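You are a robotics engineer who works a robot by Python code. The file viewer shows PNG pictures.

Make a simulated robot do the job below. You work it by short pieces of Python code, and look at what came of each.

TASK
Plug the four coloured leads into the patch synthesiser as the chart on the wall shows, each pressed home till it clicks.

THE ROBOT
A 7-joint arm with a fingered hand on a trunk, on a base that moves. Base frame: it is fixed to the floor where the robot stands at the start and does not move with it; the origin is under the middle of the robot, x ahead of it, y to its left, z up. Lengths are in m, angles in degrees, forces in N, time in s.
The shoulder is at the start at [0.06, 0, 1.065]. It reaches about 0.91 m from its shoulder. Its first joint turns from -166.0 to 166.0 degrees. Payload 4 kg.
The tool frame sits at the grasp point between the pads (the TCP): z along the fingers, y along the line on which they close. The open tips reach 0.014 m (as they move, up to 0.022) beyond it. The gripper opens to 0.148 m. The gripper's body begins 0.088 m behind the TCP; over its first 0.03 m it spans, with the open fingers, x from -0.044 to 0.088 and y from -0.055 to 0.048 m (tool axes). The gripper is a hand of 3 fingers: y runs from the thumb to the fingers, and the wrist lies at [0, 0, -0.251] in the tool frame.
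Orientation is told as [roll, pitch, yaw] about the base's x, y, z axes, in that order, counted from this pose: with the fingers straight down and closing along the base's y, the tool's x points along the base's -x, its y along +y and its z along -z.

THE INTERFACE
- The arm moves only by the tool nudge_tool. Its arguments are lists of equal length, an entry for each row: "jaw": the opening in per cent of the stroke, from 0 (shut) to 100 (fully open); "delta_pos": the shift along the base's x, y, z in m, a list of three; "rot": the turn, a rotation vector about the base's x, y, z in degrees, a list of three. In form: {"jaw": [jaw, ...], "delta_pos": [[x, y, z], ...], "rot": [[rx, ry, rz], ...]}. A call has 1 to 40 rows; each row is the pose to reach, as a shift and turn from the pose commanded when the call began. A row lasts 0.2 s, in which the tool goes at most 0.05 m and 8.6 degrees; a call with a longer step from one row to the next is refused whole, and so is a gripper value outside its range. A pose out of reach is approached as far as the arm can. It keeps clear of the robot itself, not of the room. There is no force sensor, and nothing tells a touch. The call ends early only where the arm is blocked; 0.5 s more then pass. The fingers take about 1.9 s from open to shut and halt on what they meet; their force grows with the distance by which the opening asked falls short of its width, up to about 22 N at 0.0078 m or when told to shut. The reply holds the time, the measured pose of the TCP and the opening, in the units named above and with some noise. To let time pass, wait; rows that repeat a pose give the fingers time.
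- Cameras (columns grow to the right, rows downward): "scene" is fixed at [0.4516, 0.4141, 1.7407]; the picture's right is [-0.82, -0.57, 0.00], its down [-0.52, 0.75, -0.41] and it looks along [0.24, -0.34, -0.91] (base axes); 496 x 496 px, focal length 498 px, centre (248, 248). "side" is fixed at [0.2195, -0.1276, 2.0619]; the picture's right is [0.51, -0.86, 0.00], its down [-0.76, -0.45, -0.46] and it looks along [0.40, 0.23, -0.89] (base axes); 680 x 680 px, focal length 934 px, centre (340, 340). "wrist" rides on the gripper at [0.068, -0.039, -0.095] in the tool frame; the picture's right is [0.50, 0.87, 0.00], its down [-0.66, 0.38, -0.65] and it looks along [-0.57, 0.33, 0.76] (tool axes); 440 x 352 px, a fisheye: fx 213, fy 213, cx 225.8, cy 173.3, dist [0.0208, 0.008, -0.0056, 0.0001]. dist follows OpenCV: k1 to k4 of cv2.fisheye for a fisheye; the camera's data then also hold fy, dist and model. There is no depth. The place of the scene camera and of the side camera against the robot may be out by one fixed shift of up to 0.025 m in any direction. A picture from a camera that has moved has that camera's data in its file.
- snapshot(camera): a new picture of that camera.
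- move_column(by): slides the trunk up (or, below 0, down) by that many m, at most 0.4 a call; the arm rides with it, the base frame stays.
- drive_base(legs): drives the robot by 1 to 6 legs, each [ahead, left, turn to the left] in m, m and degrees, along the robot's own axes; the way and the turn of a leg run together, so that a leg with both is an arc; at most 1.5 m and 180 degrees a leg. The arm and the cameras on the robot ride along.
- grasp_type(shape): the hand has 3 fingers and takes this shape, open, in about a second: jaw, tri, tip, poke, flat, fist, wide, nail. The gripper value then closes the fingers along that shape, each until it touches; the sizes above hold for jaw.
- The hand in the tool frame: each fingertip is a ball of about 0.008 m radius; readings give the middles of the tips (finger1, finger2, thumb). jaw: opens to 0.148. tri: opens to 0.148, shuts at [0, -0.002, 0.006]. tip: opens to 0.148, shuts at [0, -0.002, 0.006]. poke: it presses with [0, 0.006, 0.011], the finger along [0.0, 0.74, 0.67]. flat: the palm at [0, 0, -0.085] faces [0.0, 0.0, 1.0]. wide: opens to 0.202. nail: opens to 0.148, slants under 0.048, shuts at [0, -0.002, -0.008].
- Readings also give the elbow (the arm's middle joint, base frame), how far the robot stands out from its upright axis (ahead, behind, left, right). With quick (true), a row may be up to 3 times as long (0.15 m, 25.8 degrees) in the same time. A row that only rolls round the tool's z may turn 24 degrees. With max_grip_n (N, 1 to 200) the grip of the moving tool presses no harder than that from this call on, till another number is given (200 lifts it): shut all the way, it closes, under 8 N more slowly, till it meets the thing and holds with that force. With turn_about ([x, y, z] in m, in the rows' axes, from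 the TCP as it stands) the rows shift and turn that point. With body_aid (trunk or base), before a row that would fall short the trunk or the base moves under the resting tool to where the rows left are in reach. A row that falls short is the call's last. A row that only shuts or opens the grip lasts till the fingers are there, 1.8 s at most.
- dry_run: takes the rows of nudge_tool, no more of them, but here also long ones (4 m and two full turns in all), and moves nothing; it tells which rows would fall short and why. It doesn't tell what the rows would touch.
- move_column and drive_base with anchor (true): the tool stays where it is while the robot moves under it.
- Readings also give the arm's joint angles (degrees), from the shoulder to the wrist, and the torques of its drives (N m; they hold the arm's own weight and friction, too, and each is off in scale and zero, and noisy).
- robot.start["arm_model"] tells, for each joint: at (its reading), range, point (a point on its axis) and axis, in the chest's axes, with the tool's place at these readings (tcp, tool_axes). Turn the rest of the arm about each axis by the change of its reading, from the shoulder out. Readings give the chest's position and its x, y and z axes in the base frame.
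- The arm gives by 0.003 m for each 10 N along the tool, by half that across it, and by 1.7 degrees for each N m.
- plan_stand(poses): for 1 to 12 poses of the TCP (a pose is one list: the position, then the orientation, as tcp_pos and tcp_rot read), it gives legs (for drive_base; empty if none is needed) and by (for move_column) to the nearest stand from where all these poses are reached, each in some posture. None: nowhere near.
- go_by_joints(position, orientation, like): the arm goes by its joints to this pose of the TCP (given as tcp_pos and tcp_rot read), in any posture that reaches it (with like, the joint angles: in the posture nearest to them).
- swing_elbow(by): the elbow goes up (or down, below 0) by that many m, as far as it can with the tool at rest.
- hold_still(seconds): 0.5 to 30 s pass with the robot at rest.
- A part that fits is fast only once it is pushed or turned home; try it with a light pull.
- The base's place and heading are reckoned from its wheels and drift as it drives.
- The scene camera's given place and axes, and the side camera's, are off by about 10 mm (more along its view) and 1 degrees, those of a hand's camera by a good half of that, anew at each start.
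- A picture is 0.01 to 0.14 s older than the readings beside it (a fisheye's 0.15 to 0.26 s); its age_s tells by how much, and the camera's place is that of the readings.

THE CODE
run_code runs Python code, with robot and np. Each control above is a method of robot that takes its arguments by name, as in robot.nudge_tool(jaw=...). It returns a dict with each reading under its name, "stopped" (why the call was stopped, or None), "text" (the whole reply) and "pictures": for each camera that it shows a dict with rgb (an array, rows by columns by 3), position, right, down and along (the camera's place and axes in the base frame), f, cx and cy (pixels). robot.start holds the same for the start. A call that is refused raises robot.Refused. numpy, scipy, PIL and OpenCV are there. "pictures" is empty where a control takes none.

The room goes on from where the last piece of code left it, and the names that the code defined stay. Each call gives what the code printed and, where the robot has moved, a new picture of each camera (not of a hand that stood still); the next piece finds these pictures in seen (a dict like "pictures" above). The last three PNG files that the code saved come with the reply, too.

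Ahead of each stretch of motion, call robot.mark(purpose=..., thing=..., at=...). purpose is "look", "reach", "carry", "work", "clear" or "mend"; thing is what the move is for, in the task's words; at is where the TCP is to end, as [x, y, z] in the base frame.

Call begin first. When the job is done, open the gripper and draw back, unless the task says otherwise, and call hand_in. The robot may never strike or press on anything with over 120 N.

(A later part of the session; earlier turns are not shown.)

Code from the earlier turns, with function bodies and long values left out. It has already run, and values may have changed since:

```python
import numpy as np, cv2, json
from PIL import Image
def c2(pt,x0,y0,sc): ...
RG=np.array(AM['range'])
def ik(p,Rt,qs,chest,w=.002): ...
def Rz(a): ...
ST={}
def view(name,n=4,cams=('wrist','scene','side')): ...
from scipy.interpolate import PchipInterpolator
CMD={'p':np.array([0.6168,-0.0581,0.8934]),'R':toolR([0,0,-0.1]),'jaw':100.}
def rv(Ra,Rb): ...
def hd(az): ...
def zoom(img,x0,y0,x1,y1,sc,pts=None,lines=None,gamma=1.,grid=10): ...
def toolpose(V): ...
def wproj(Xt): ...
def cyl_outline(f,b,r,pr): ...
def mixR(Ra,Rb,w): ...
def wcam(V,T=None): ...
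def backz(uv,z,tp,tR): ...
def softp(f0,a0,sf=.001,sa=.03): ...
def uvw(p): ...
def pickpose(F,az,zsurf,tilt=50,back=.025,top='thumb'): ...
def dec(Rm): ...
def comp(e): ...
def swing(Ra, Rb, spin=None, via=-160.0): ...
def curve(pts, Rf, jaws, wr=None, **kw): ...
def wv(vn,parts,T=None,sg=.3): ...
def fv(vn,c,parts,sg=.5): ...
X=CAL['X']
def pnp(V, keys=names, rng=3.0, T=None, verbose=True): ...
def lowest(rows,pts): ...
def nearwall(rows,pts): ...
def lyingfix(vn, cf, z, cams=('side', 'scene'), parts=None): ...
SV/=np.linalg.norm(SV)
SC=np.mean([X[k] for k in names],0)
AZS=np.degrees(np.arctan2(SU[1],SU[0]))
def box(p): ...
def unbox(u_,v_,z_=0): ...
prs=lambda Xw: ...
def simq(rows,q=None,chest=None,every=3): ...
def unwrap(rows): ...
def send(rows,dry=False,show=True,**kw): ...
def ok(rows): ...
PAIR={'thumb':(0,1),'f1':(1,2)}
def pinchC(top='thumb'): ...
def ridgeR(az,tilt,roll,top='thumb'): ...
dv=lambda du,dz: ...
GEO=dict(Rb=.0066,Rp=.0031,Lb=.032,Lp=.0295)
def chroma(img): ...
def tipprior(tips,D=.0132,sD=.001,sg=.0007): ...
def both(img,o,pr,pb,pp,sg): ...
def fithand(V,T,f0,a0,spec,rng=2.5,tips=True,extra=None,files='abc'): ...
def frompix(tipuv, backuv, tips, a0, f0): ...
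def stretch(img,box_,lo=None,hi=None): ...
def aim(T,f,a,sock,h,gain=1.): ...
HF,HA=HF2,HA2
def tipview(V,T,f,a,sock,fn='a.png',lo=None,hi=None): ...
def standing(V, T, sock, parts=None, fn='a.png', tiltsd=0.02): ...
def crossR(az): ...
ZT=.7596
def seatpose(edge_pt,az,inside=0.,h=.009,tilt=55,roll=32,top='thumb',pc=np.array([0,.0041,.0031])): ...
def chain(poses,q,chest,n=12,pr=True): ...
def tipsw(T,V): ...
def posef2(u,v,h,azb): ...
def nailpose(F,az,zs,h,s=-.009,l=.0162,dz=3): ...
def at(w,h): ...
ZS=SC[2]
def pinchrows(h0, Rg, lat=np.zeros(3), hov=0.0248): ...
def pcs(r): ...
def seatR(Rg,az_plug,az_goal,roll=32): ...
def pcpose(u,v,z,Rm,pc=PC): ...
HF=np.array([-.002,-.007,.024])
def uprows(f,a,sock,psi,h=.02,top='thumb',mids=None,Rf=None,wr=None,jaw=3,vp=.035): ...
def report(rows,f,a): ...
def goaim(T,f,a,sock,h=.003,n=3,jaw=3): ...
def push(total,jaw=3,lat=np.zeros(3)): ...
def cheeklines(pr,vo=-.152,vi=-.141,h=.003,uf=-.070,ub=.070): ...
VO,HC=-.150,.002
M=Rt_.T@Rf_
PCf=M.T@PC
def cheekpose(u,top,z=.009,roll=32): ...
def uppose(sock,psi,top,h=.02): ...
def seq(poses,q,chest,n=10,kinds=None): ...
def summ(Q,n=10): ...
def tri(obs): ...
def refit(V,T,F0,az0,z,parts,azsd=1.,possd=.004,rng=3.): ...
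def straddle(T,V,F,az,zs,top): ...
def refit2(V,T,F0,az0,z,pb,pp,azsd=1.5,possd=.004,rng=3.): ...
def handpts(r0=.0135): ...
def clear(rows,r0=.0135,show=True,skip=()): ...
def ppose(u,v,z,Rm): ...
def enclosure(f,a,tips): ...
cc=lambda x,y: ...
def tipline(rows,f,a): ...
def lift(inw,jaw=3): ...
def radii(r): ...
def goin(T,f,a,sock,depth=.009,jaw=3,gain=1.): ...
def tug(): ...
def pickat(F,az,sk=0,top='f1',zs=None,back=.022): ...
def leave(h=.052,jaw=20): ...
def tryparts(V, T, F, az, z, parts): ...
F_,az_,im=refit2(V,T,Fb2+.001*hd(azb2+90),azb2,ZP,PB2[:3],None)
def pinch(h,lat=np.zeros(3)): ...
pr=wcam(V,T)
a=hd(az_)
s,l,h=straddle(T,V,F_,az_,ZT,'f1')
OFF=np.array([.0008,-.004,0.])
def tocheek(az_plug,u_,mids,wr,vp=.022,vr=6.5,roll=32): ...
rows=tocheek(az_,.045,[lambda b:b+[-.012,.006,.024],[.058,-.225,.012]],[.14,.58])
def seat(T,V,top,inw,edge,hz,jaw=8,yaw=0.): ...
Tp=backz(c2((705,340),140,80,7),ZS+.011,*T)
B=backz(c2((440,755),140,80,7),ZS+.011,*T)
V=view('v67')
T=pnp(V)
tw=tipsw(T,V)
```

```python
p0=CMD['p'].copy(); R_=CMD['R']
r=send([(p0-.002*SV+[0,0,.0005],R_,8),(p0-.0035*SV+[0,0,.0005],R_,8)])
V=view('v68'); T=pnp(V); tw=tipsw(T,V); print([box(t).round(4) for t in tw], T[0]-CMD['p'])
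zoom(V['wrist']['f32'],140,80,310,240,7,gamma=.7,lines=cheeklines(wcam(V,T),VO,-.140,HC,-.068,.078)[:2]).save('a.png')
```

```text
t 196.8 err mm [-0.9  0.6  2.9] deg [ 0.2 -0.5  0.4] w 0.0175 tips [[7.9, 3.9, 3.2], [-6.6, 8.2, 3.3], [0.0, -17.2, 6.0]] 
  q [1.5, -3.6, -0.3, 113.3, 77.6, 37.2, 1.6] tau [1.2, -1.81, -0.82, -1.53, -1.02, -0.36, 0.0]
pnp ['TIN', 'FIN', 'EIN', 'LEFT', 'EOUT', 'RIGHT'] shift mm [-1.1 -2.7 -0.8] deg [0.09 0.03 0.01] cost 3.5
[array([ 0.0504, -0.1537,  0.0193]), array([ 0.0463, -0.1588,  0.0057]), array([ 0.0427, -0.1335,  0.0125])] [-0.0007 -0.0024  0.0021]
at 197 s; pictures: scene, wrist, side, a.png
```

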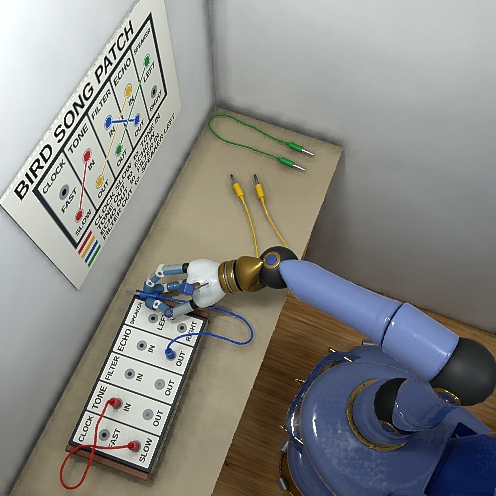

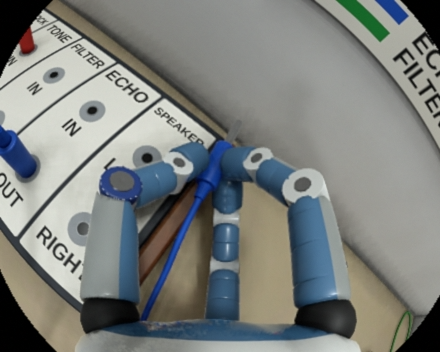

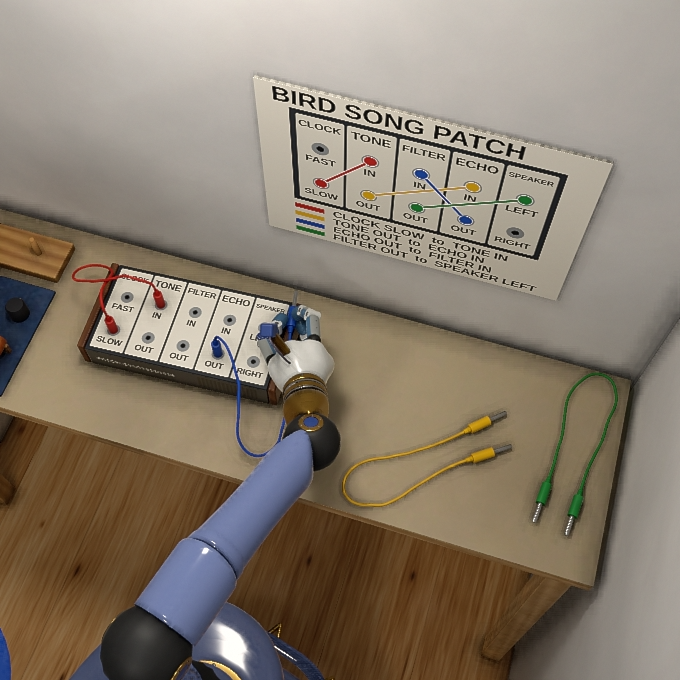

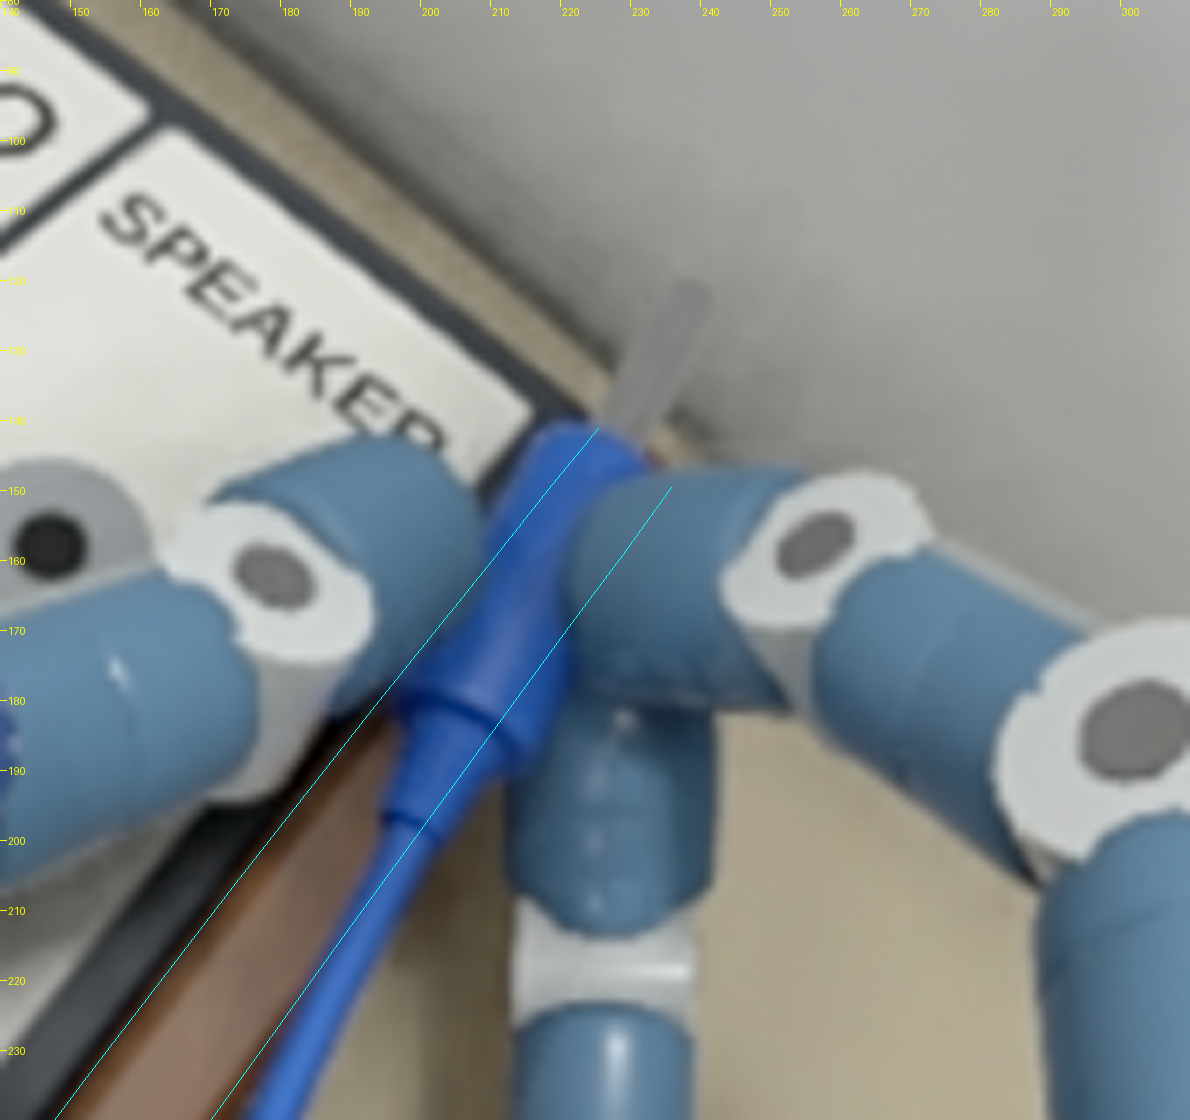

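```python
p0=CMD['p'].copy(); R_=CMD['R']
r=send([(p0+[0,0,.003],R_,8),(p0-.001*SV+[0,0,.006],R_,8)])
V=view('v69'); T=pnp(V); tw=tipsw(T,V); print([box(t).round(4) for t in tw], T[0]-CMD['p'])
zoom(V['wrist']['f32'],140,80,310,240,7,gamma=.7,lines=cheeklines(wcam(V,T),VO,-.140,HC,-.068,.078)[:2]).save('a.png')
zoom(V['scene']['f32'],115,250,215,330,11,gamma=.8).save('b.png')
```

```text
t 197.7 err mm [-0.5 -0.7 -1.9] deg [ 0.  -0.3  0.1] w 0.0165 tips [[6.5, 4.0, 3.4], [-12.6, 8.0, 5.4], [-0.4, -15.8, 4.9]] 
  q [1.6, -3.7, -0.3, 112.8, 76.3, 37.5, 2.9] tau [0.87, -6.56, -0.61, -4.89, 0.12, 0.04, -0.01]
pnp ['TIN', 'FIN', 'EIN', 'LEFT', 'EOUT', 'RIGHT'] shift mm [ 0.2 -1.4 -0.5] deg [0.17 0.09 0.11] cost 5.2
[array([ 0.0504, -0.1556,  0.02  ]), array([ 0.0459, -0.16  ,  0.0014]), array([ 0.0423, -0.137 ,  0.0145])] [-0.0002 -0.003  -0.0019]
at 198 s; pictures: scene, wrist, side, a.png, b.png
```

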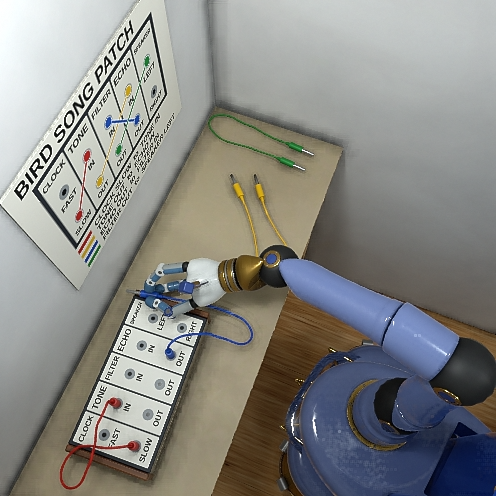

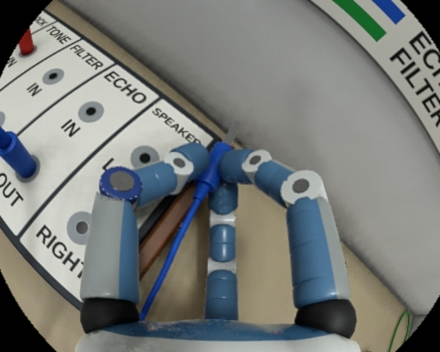

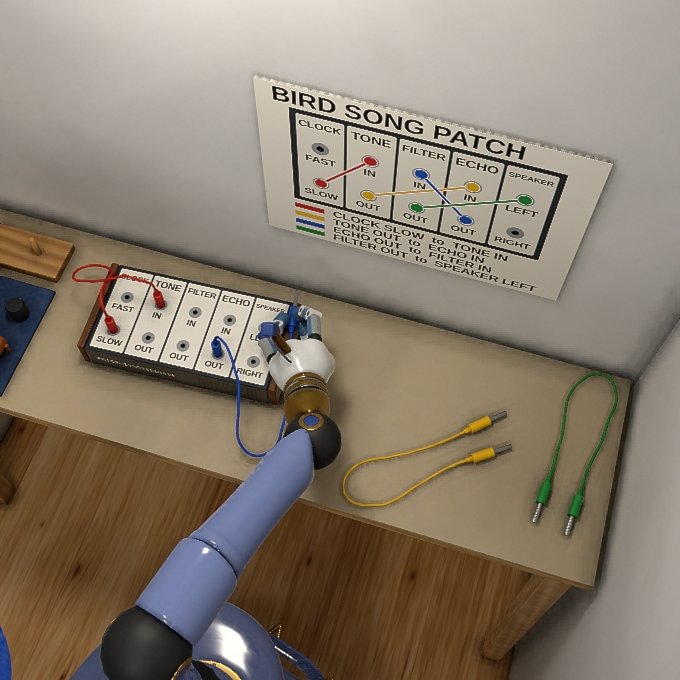

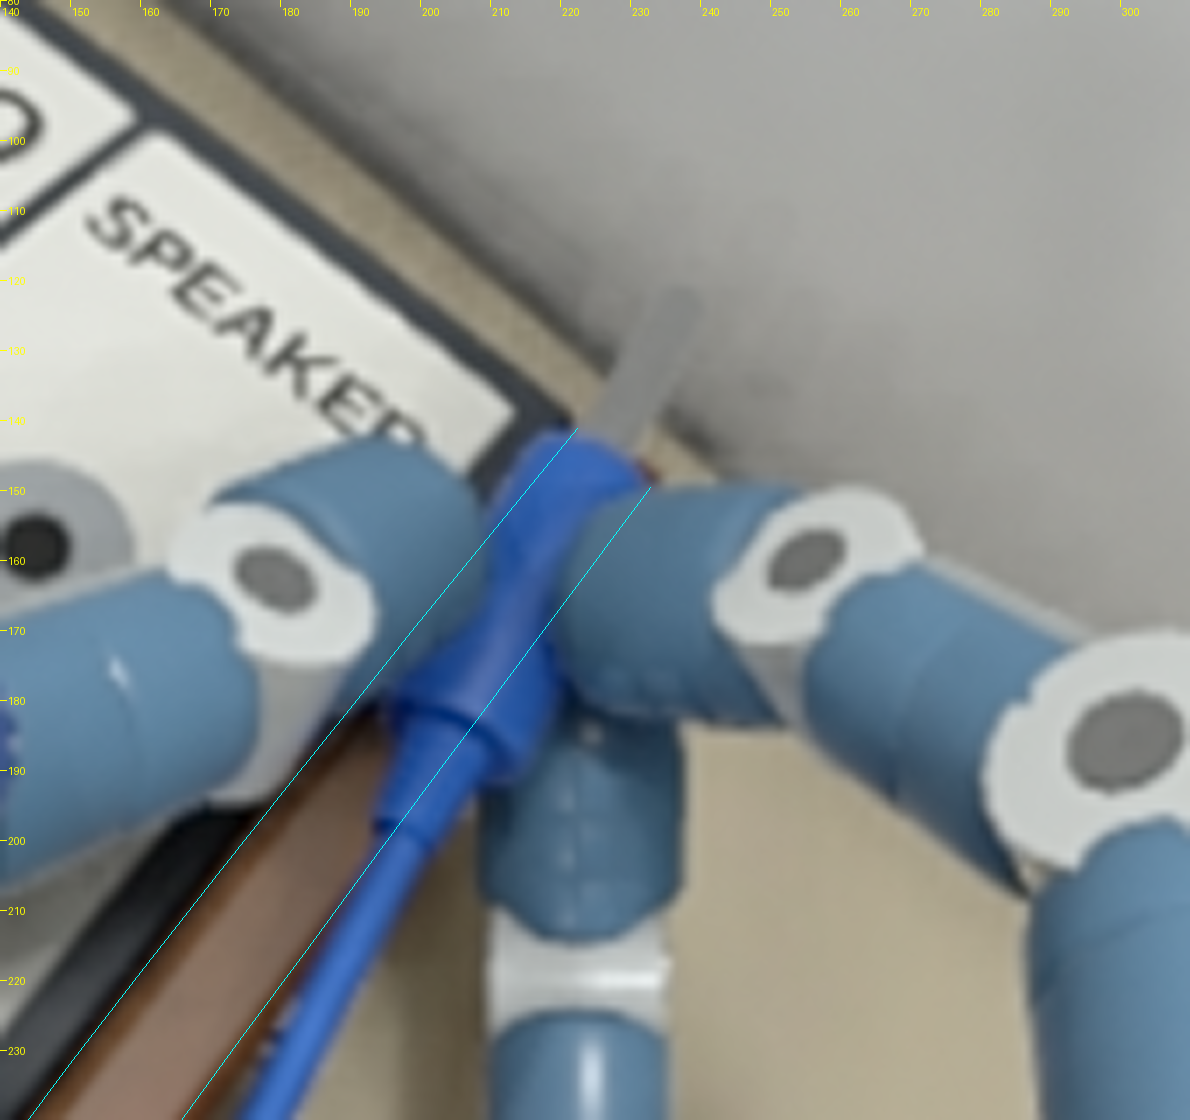

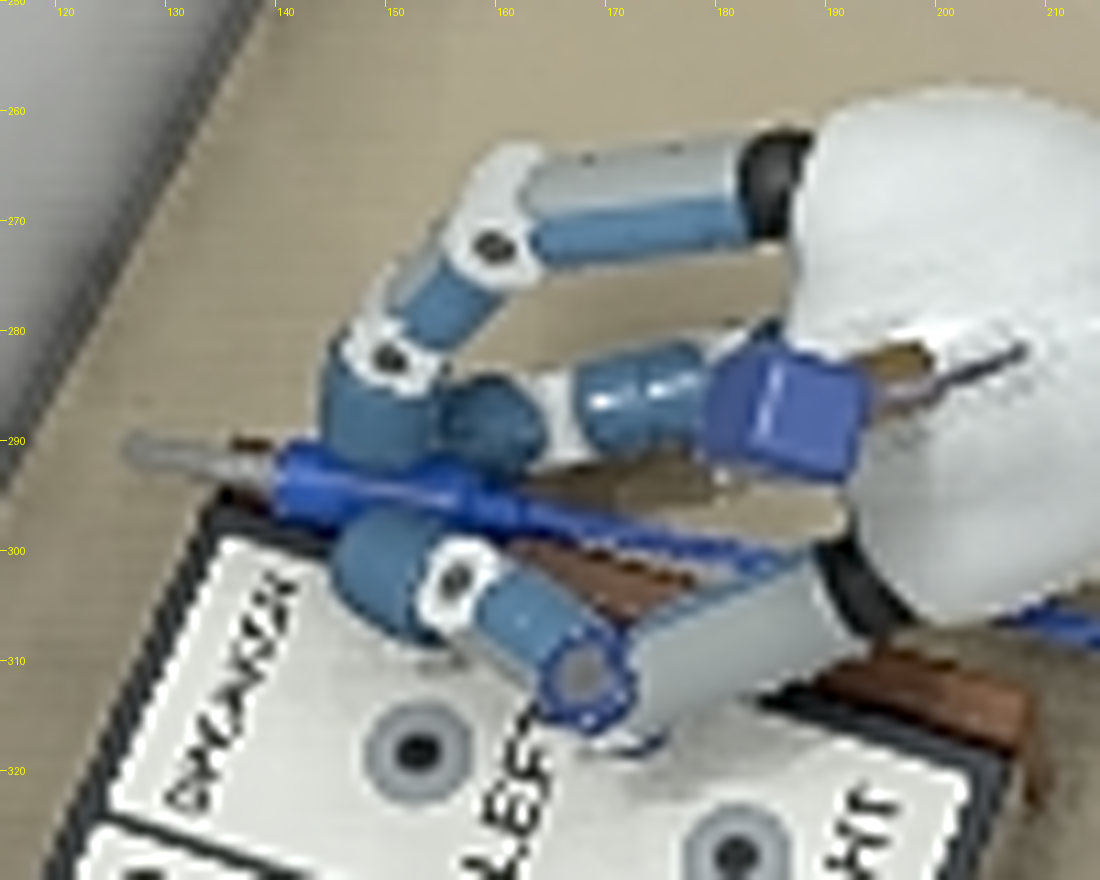

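```python
p0=CMD['p'].copy(); R_=CMD['R']
r=send([(p0-.0004*SV-[0,0,.003],R_,8),(p0-.0004*SV-[0,0,.0058],R_,8)])
V=view('v70'); T=pnp(V); tw=tipsw(T,V); print([box(t).round(4) for t in tw], T[0]-CMD['p'])
zoom(V['wrist']['f32'],140,80,310,240,7,gamma=.7,lines=cheeklines(wcam(V,T),VO,-.140,HC,-.068,.078)[:2]).save('a.png')
```

```text
t 198.4 err mm [-2.  -1.   3.1] deg [ 0.1 -0.3  0.2] w 0.017 tips [[9.3, 3.9, 2.7], [-10.9, 7.1, 4.9], [-0.1, -16.8, 5.7]] 
  q [1.6, -3.6, -0.4, 113.3, 77.5, 37.4, 1.6] tau [0.68, -3.29, -0.53, -2.29, -0.67, -0.36, -0.02]
pnp ['TIN', 'FIN', 'EIN', 'LEFT', 'EOUT', 'RIGHT'] shift mm [-0.2 -2.2  0.6] deg [0.12 0.17 0.07] cost 4.9
[array([ 0.0504, -0.156 ,  0.021 ]), array([ 0.0454, -0.1597,  0.0014]), array([ 0.0423, -0.1362,  0.0127])] [-0.0007 -0.0032  0.002 ]
at 198 s; pictures: scene, wrist, side, a.png
```

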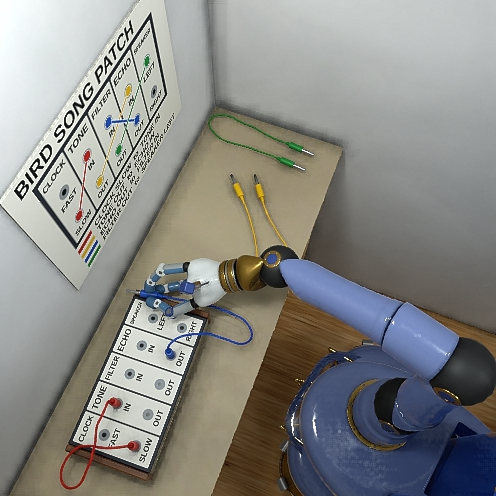

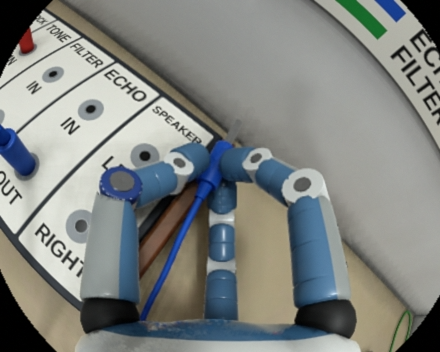

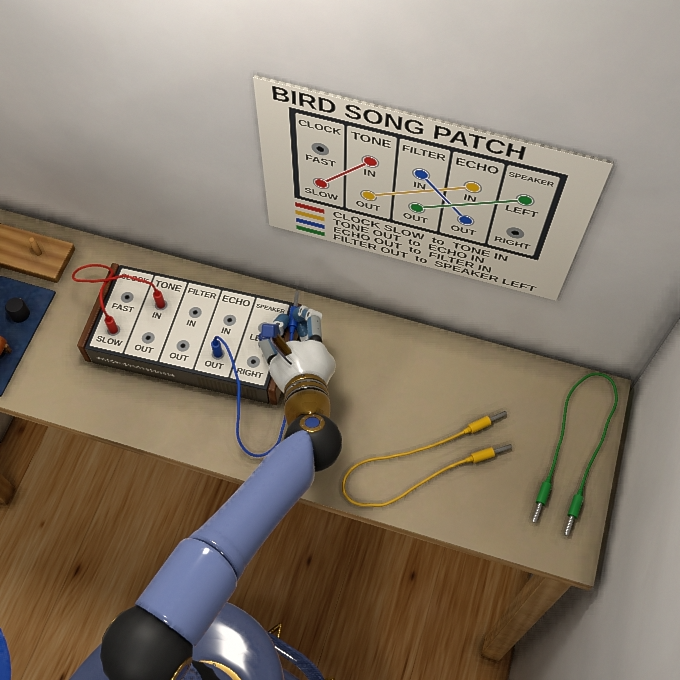

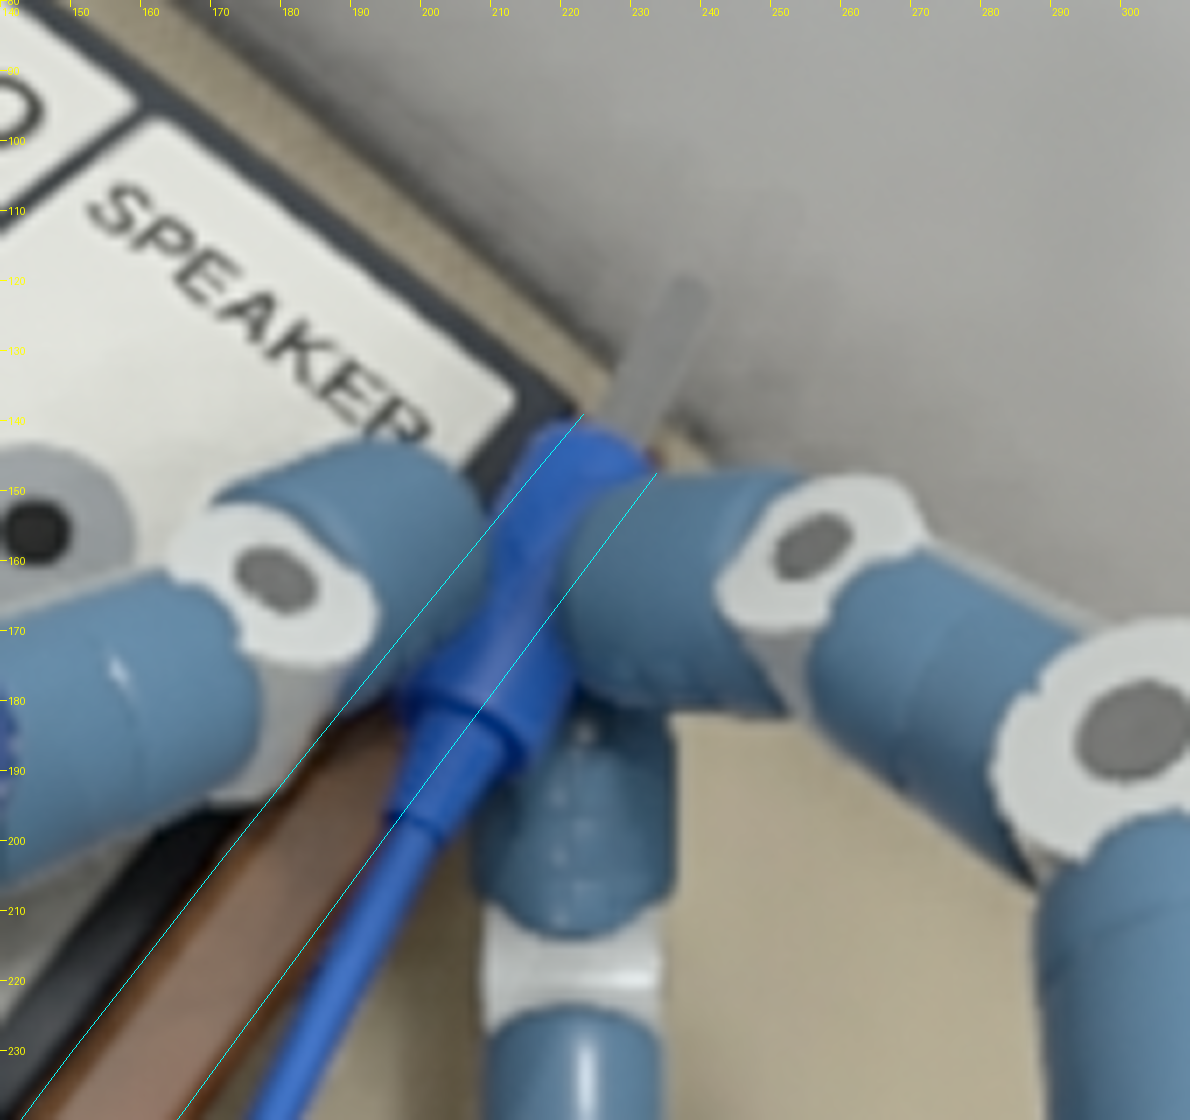

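```python
cc=lambda x,y:c2((x,y),140,80,7)
def seated(V,T,tip_px,back_px,top='f1',zc=HC+.0066):
    a0,f0=(M.T@HA,M.T@HF) if top=='f1' else (HA,HF)
    f,a=frompix(tip_px,back_px,V['r']['fingertips'],a0,f0)
    spec={'wrist':([('side','Rb',1,-.031,-.026,3),('side','Rb',-1,-.006,-.002,3),('side','Rb',-1,-.032,-.030,1),('front',[-45,-30,-15,0,15,30,45]),('back',[-110,-125,110,125])],None)}
    f,a=fithand(V,T,f,a,spec,rng=2.5,extra=lambda f_,a_:np.r_[(wproj(f_+.0295*a_)[0]-tip_px)/1.,((T[0]+T[1]@(f_-.016*a_))[2]-ZS-zc)/.001])
    enclosure(f,a,V['r']['fingertips']); print('front',box(T[0]+T[1]@f),'back',box(T[0]+T[1]@(f-.032*a)))
    return f,a
f,a=seated(V,T,cc(690,288),cc(463,733))
```

```text
f [ 0.006  -0.0003  0.0257] a [0.3932 0.1721 0.9032] theta 25.4 tip [0.0176 0.0048 0.0523] cost 7.7 tip dist [0.0143 0.0138 0.0129] axial [-0.0187 -0.0241 -0.0233]
gaps between the tips, round the barrel [ 90. 159. 111.]
front [ 0.0673 -0.1446  0.0092] back [ 0.0358 -0.15    0.0094]
at 198 s; pictures: a.png
```

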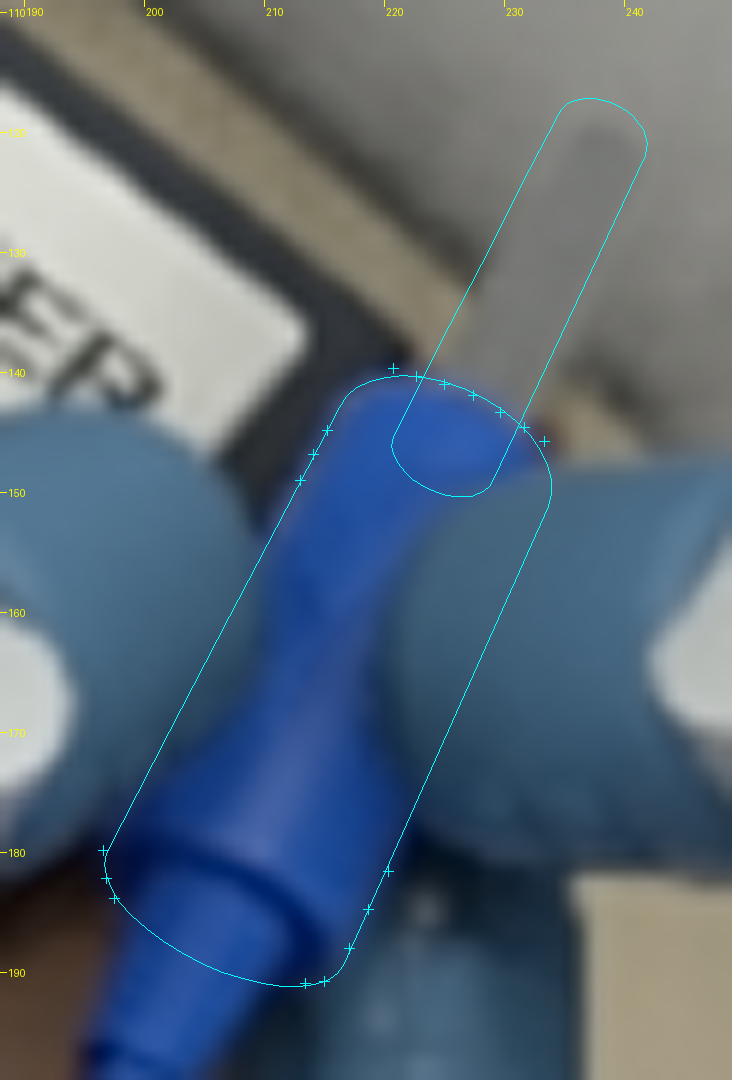

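```python
def settle(f,a,k=.3):
    # the plug straightens somewhat in the grip: turn it about the tips' middle
    a2=a+k*(np.array([0,0,1.])-a); a2/=np.linalg.norm(a2); c=f-.022*a; return c+.022*a2,a2
def cordclear(rows,socks,h=.078,r=.012):
    P,lab=handpts(); out=[]
    for i,(p,Rm,_) in enumerate(rows):
        W=p+OFF+P[:,:3]@Rm.T; best=(9,'')
        for s_ in socks:
            d=np.hypot(np.maximum(np.linalg.norm((W-X[s_])[:,:2],axis=1)-r,0),np.maximum(W[:,2]-ZS-h,0))-P[:,3]
            if d.min()<best[0]: best=(d.min(),s_+'/'+lab[d.argmin()])
        out.append('%d:%s %.0f'%(i+1,best[1],best[0]*1000))
    print(' | '.join(out))
fs,as_=settle(f,a)
L=lift(SV); sav=dict(CMD); CMD.update(p=L[-1][0],jaw=3.)
rows,Ri=uprows(fs,as_,'FIN',165,h=.018,top='f1',mids=[unbox(.04,-.145,.06),unbox(.035,-.085,.098)],Rf=lambda Ri:swing(CMD['R'],Ri,spin=148,via=-160),wr=[.15,.62,.97,1])
CMD.update(sav)
print(len(rows)); tipline(rows,fs,as_); clear(rows); cordclear(rows,['EOUT','TIN']); simq(L+rows,every=6); print(ok(L+rows))
```

```text
29
1:[96, -140, 21] 3:[94, -136, 32] 5:[91, -130, 41] 7:[88, -123, 46] 9:[85, -116, 50] 11:[82, -109, 52] 13:[78, -102, 54] 15:[74, -94, 54] 17:[69, -84, 53] 19:[62, -73, 50] 21:[54, -53, 47] 23:[46, -29, 44] 25:[38, -9, 42] 27:[32, 1, 40] 29:[29, 0, 18]
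1:synth/f20 15 | 2:synth/f20 20 | 3:synth/f20 27 | 4:synth/f20 34 | 5:synth/f20 40 | 6:synth/th1 43 | 7:synth/th1 45 | 8:EOUT/th2 45 | 9:EOUT/th2 46 | 10:EOUT/th2 47 | 11:EOUT/th2 48 | 12:EOUT/th2 50 | 13:EOUT/th2 53 | 14:EOUT/th1 55 | 15:EOUT/th1 56 | 16:EOUT/th1 58 | 17:EOUT/th1 59 | 18:EOUT/th1 59 | 19:EOUT/th1 58 | 20:EOUT/th1 57 | 21:EOUT/th1 55 | 22:EOUT/th1 55 | 23:EOUT/th1 56 | 24:TIN/f11 57 | 25:TIN/f11 53 | 26:TIN/f10 52 | 27:TIN/f10 51 | 28:TIN/f10 44 | 29:TIN/f10 37
1:EOUT/th2 50 | 2:EOUT/th2 48 | 3:EOUT/th2 44 | 4:EOUT/th2 41 | 5:EOUT/th2 39 | 6:EOUT/th2 37 | 7:EOUT/th2 35 | 8:EOUT/th2 34 | 9:EOUT/th2 33 | 10:EOUT/th2 33 | 11:EOUT/th2 33 | 12:EOUT/th2 32 | 13:EOUT/th2 32 | 14:EOUT/th2 33 | 15:EOUT/th2 33 | 16:EOUT/th1 34 | 17:EOUT/th1 34 | 18:EOUT/th1 33 | 19:EOUT/th1 32 | 20:EOUT/th1 28 | 21:EOUT/th1 25 | 22:EOUT/th1 23 | 23:EOUT/th1 24 | 24:EOUT/th1 27 | 25:TIN/f11 24 | 26:TIN/f11 22 | 27:TIN/f10 23 | 28:TIN/f10 21 | 29:TIN/f21 18
1 [  2.  -3.  -0. 113.  77.  37.   2.] 0.0
7 [  2.  -6.   2. 107.  59.  35.   9.] 0.0
13 [ 2. -6. 12. 95. 19. 40. 13.] 0.0
19 [-3.  1. 19. 78. -7. 59. -0.] 0.0
25 [-14.  14.  26.  57. -23.  83. -26.] 0.0
31 [-34.  38.  25.  13. -37. 115. -66.] 0.47
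33 [-33.  36.  19.  20. -29. 112. -71.] 0.0
would fall short: row 31, 32 (row 31: joint 6 at its end (1 is at the shoulder); short by 0.003 m and 3.0 degrees; another posture of the arm reaches the last pose; with body_aid the robot looks for a place from which the rows are in reach)
False
at 198 s; pictures: scene, wrist, side
```

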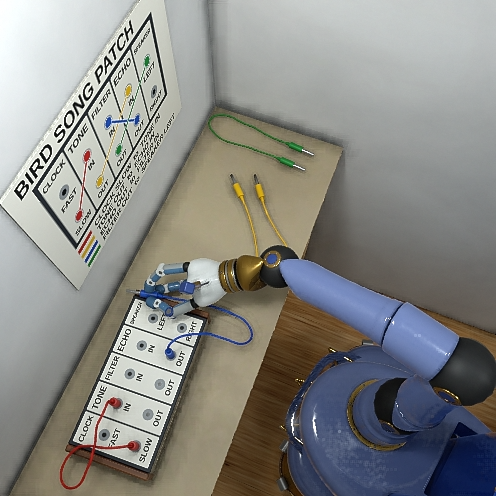

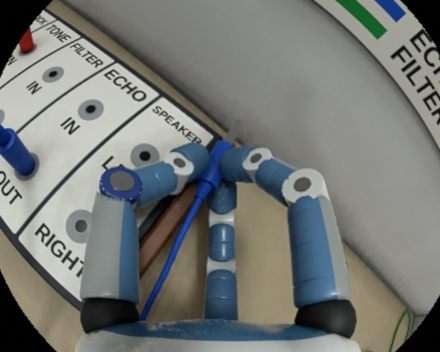

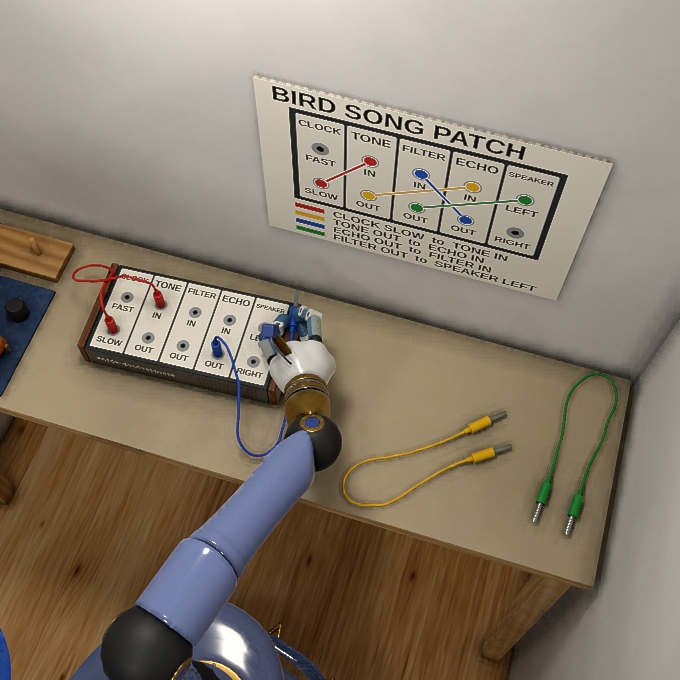

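```python
import inspect
names=[k for k,v in globals().items() if inspect.isfunction(v) and v.__module__ in (None,'__main__','builtins', globals().get('__name__'))]
import dis
print(L, sav, fs, as_)
print({k:(np.round(box(v),4) if np.shape(v)==(3,) else v) for k,v in X.items()})
```

```text
[(array([0.7705, 0.2627, 0.8264]), array([[ 0.3594,  0.5881,  0.7246],
       [ 0.1824, -0.8057,  0.5635],
       [ 0.9152, -0.0703, -0.3968]]), 3), (array([0.7707, 0.2621, 0.8292]), array([[ 0.3594,  0.5881,  0.7246],
       [ 0.1824, -0.8057,  0.5635],
       [ 0.9152, -0.0703, -0.3968]]), 3), (array([0.771 , 0.261 , 0.8352]), array([[ 0.3594,  0.5881,  0.7246],
       [ 0.1824, -0.8057,  0.5635],
       [ 0.9152, -0.0703, -0.3968]]), 3), (array([0.7713, 0.26  , 0.8438]), array([[ 0.3594,  0.5881,  0.7246],
       [ 0.1824, -0.8057,  0.5635],
       [ 0.9152, -0.0703, -0.3968]]), 3)] {'p': array([0.7704, 0.2629, 0.8258]), 'R': array([[ 0.3594,  0.5881,  0.7246],
       [ 0.1824, -0.8057,  0.5635],
       [ 0.9152, -0.0703, -0.3968]]), 'jaw': 8} [ 0.0035 -0.0014  0.0267] [0.281  0.123  0.9518]
{'EIN': array([ 0.0289, -0.054 ,  0.    ]), 'EOUT': array([-0.029 , -0.0539,  0.    ]), 'FAST': array([ 0.029,  0.108, -0.   ]), 'FIN': array([ 0.029, -0.   , -0.   ]), 'FOUT': array([-0.029 ,  0.0001,  0.    ]), 'LEFT': array([ 0.029 , -0.1081, -0.    ]), 'RIGHT': array([-0.029 , -0.1081, -0.    ]), 'SLOW': array([-0.029,  0.108,  0.   ]), 'TIN': array([0.029, 0.054, 0.   ]), 'TOUT': array([-0.029,  0.054,  0.   ]), 'b1b': array([ 0.0451, -0.2056, -0.0481]), 'b1f': array([ 0.0783, -0.2051, -0.0476]), 'b1t': array([ 0.1063, -0.205 , -0.0481]), 'b2b': array([ 0.0457, -0.2506, -0.0482]), 'b2f': array([ 0.0789, -0.2524, -0.0476]), 'b2t': array([ 0.1069, -0.2542, -0.0482]), 'g1b': array([-0.0899,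 -0.558 , -0.048 ]), 'g1f': array([-0.1227, -0.5528, -0.0478]), 'g1t': array([-0.1506, -0.5489, -0.0482]), 'g2b': array([-0.0977, -0.6044, -0.048 ]), 'g2f': array([-0.1304, -0.599 , -0.0479]), 'g2t': array([-0.1584, -0.595 , -0.0482]), 'r1b': array([ 0.0457, -0.3002, -0.0478]), 'r1f': array([ 0.0762, -0.3135, -0.048 ]), 'r1t': array([ 0.1016, -0.3255, -0.0479]), 'r2b': array([ 0.0134, -0.3368, -0.048 ]), 'r2f': array([ 0.0436, -0.3501, -0.0481]), 'r2t': array([ 0.0691, -0.3619, -0.0482]), 'y1b': array([-0.0352, -0.4372, -0.0478]), 'y1f': array([-0.0139, -0.4627, -0.0479]), 'y1t': array([ 0.0033, -0.4849, -0.0481]), 'y2b': array([-0.0795, -0.4489, -0.0477]), 'y2f': array([-0.0619, -0.477 , -0.048 ]), 'y2t': array([-0.0471, -0.5009, -0.0482])}
at 198 s; pictures: none, as the robot has not moved
```

```python
V=view('v71')
Image.fromarray(V['scene']['f32'].clip(0,255).astype(np.uint8)).resize((992,992),Image.BICUBIC).save('a.png')
Image.fromarray(V['side']['f32'].clip(0,255).astype(np.uint8)).resize((1020,1020),Image.BICUBIC).save('b.png')
Image.fromarray(V['wrist']['f32'].clip(0,255).astype(np.uint8)).resize((1100,880),Image.BICUBIC).save('c.png')
print(RG)
```

```text
[[-164.  164.]
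 [ -84.  118.]
 [-147.  147.]
 [   2.  147.]
 [-164.  164.]
 [-115.  115.]
 [-172.  172.]]
at 198 s; pictures: a.png, b.png, c.png
```

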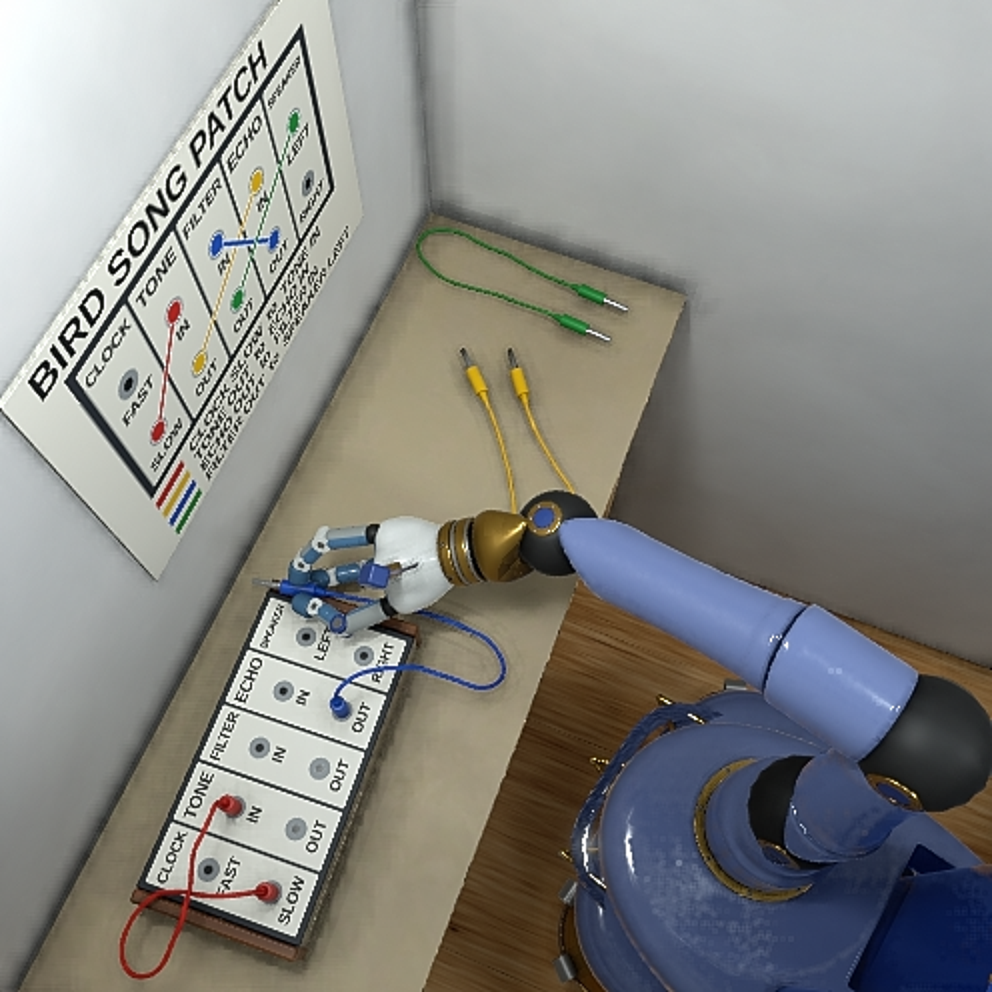

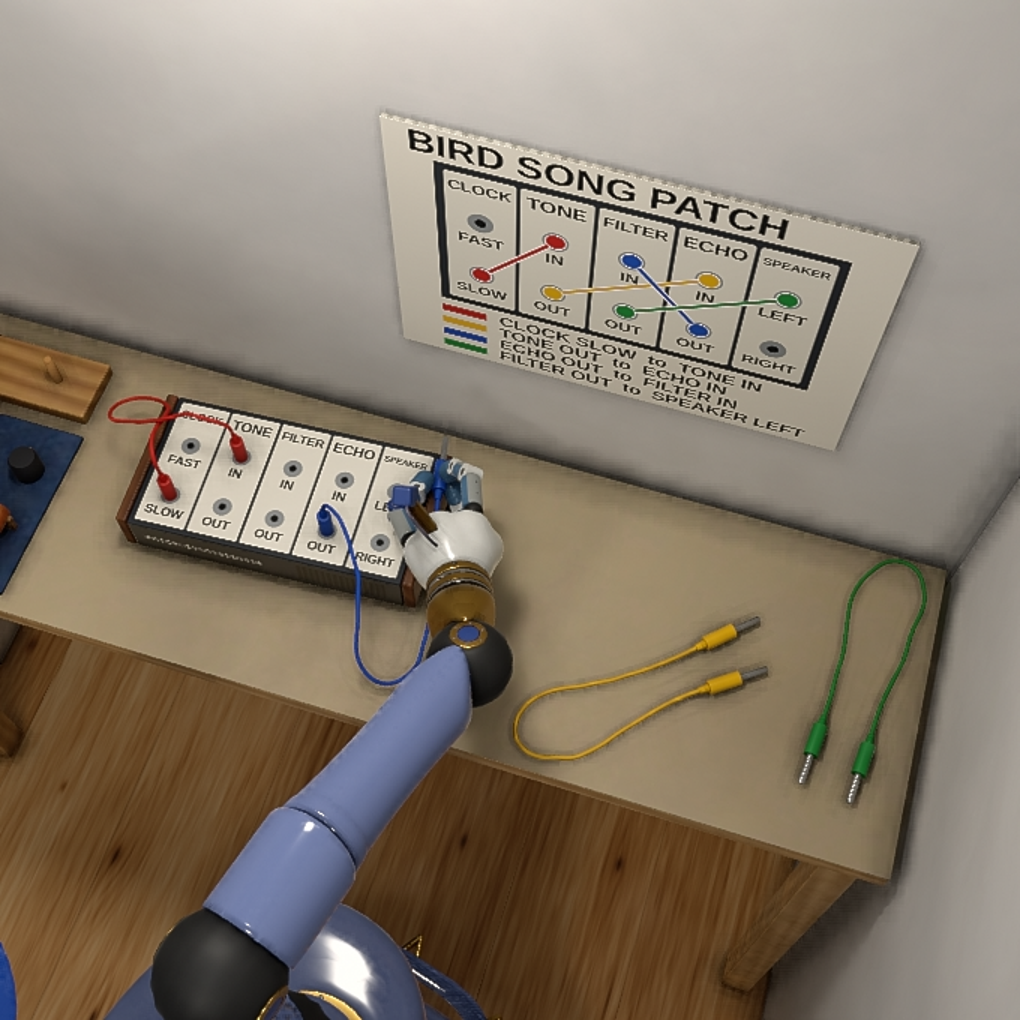

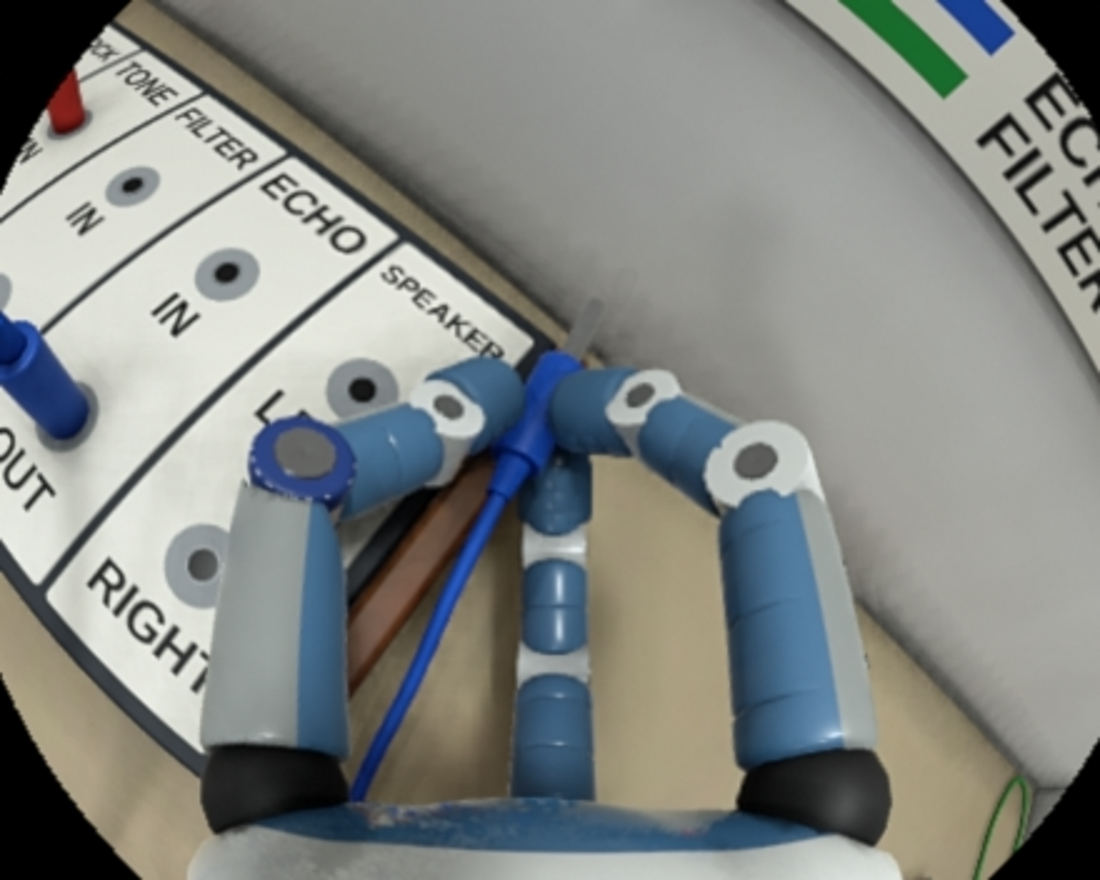

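```python
ch=np.array(ST['r']['chest position']); q0=np.array(ST['r']['joint angles'],float); print(ch,q0)
sav=dict(CMD)
for dz in (0,.04,.06,.08,.1):
  for psi,spin in ((150,133),(165,148),(180,163),(-170,173),(-160,183)):
    CMD.update(p=L[-1][0]+[0,0,dz],R=L[-1][1],jaw=3)
    z0=box(CMD['p'])[2]
    mids=[unbox(.04,-.145,max(.06,z0+.005)),unbox(.035,-.085,max(.098,z0+.005))]
    rows,Ri=uprows(fs,as_,'FIN',psi,h=.018,top='f1',mids=mids,Rf=lambda Ri:swing(CMD['R'],Ri,spin=spin,via=-160),wr=[.15,.62,.97,1])
    q=q0.copy(); Q=[];worst=0
    for p,Rm,_ in rows+[(rows[-1][0]-[0,0,.056],Ri,3)]:
        q,e=ik(p,Rm,q,ch+[0,0,dz]); Q.append(q); worst=max(worst,e)
    Q=np.array(Q); print(dz,psi,'worst',round(worst,2),summ(Q),'end',Q[-2].round(0),Q[-1].round(0))
CMD.update(sav)
```

```text
[0.1957 0.1332 0.6622] [  1.6  -3.6  -0.4 113.3  77.5  37.4   1.6]
0 150 worst 1.35 margin 9 maxstep 32 min|j6| 8 end [-43.  35.  30.  11.  33.  92.  44.] [-32.  25.  32.  43.  43.  77.  54.]
0 165 worst 0.47 margin 9 maxstep 33 min|j6| 10 end [-39.  31.  30.  18.  40.  88.  32.] [-28.  20.  31.  51.  49.  69.  39.]
0 180 worst 0.0 margin 15 maxstep 24 min|j6| 12 end [-32.  24.  30.  32.  50.  79.  20.] [-25.  16.  30.  56.  55.  64.  23.]
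0 -170 worst 0.0 margin 15 maxstep 22 min|j6| 13 end [-30.  21.  28.  36.  55.  76.   9.] [-24.  14.  28.  58.  60.  61.  11.]
0 -160 worst 0.0 margin 15 maxstep 21 min|j6| 13 end [-28.  20.  27.  38.  60.  74.  -1.] [-23.  13.  26.  59.  65.  59.  -1.]
0.04 150 worst 0.0 margin 15 maxstep 20 min|j6| 4 end [-32.  28.  39.  36.  36.  82.  54.] [-24.  23.  40.  56.  41.  69.  60.]
0.04 165 worst 0.0 margin 15 maxstep 17 min|j6| 7 end [-28.  22.  36.  45.  45.  74.  39.] [-23.  18.  36.  62.  48.  61.  43.]
0.04 180 worst 0.0 margin 15 maxstep 16 min|j6| 9 end [-25.  18.  32.  51.  53.  68.  23.] [-21.  14.  32.  66.  56.  55.  25.]
0.04 -170 worst 0.0 margin 15 maxstep 15 min|j6| 11 end [-24.  16.  30.  53.  59.  65.  11.] [-21.  12.  29.  68.  61.  53.  13.]
0.04 -160 worst 0.0 margin 15 maxstep 15 min|j6| 12 end [-23.  15.  27.  54.  63.  63.  -0.] [-20.  11.  27.  69.  65.  51.   0.]
0.06 150 worst 0.0 margin 15 maxstep 17 min|j6| 4 end [-28.  26.  41.  44.  38.  77.  57.] [-22.  22.  41.  61.  42.  65.  61.]
0.06 165 worst 0.0 margin 15 maxstep 15 min|j6| 7 end [-25.  20.  37.  52.  46.  69.  41.] [-21.  17.  37.  67.  48.  58.  44.]
0.06 180 worst 0.0 margin 15 maxstep 14 min|j6| 9 end [-23.  16.  32.  57.  54.  63.  24.] [-21.  14.  32.  71.  56.  52.  26.]
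0.06 -170 worst 0.0 margin 15 maxstep 13 min|j6| 11 end [-23.  14.  30.  59.  60.  60.  12.] [-20.  12.  29.  72.  61.  49.  13.]
0.06 -160 worst 0.0 margin 15 maxstep 13 min|j6| 13 end [-22.  13.  27.  60.  64.  58.  -0.] [-20.  11.  27.  73.  66.  47.   0.]
0.08 150 worst 0.0 margin 15 maxstep 14 min|j6| 4 end [-25.  24.  42.  51.  40.  73.  59.] [-21.  22.  42.  65.  42.  62.  63.]
0.08 165 worst 0.0 margin 15 maxstep 13 min|j6| 7 end [-23.  19.  37.  58.  47.  65.  42.] [-20.  17.  37.  71.  48.  54.  46.]
0.08 180 worst 0.0 margin 15 maxstep 12 min|j6| 9 end [-22.  15.  32.  62.  55.  59.  25.] [-20.  13.  32.  75.  56.  48.  27.]
0.08 -170 worst 0.0 margin 15 maxstep 12 min|j6| 11 end [-21.  13.  30.  64.  60.  56.  12.] [-20.  12.  29.  76.  61.  45.  14.]
0.08 -160 worst 0.0 margin 15 maxstep 12 min|j6| 13 end [-21.  12.  27.  65.  65.  54.  -0.] [-19.  11.  27.  77.  66.  44.   1.]
0.1 150 worst 0.0 margin 15 maxstep 12 min|j6| 4 end [-23.  23.  42.  57.  41.  69.  60.] [-20.  22.  42.  69.  42.  59.  64.]
0.1 165 worst 0.0 margin 15 maxstep 12 min|j6| 7 end [-22.  18.  37.  63.  48.  61.  44.] [-20.  17.  37.  75.  48.  51.  47.]
0.1 180 worst 0.0 margin 15 maxstep 11 min|j6| 9 end [-21.  14.  32.  67.  56.  55.  25.] [-20.  13.  32.  78.  56.  45.  28.]
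0.1 -170 worst 0.0 margin 15 maxstep 11 min|j6| 11 end [-21.  12.  29.  69.  61.  52.  13.] [-19.  12.  29.  80.  61.  42.  14.]
0.1 -160 worst 0.0 margin 15 maxstep 11 min|j6| 13 end [-20.  11.  27.  70.  65.  50.   0.] [-19.  11.  27.  81.  66.  40.   1.]
at 198 s; pictures: none, as the robot has not moved
```

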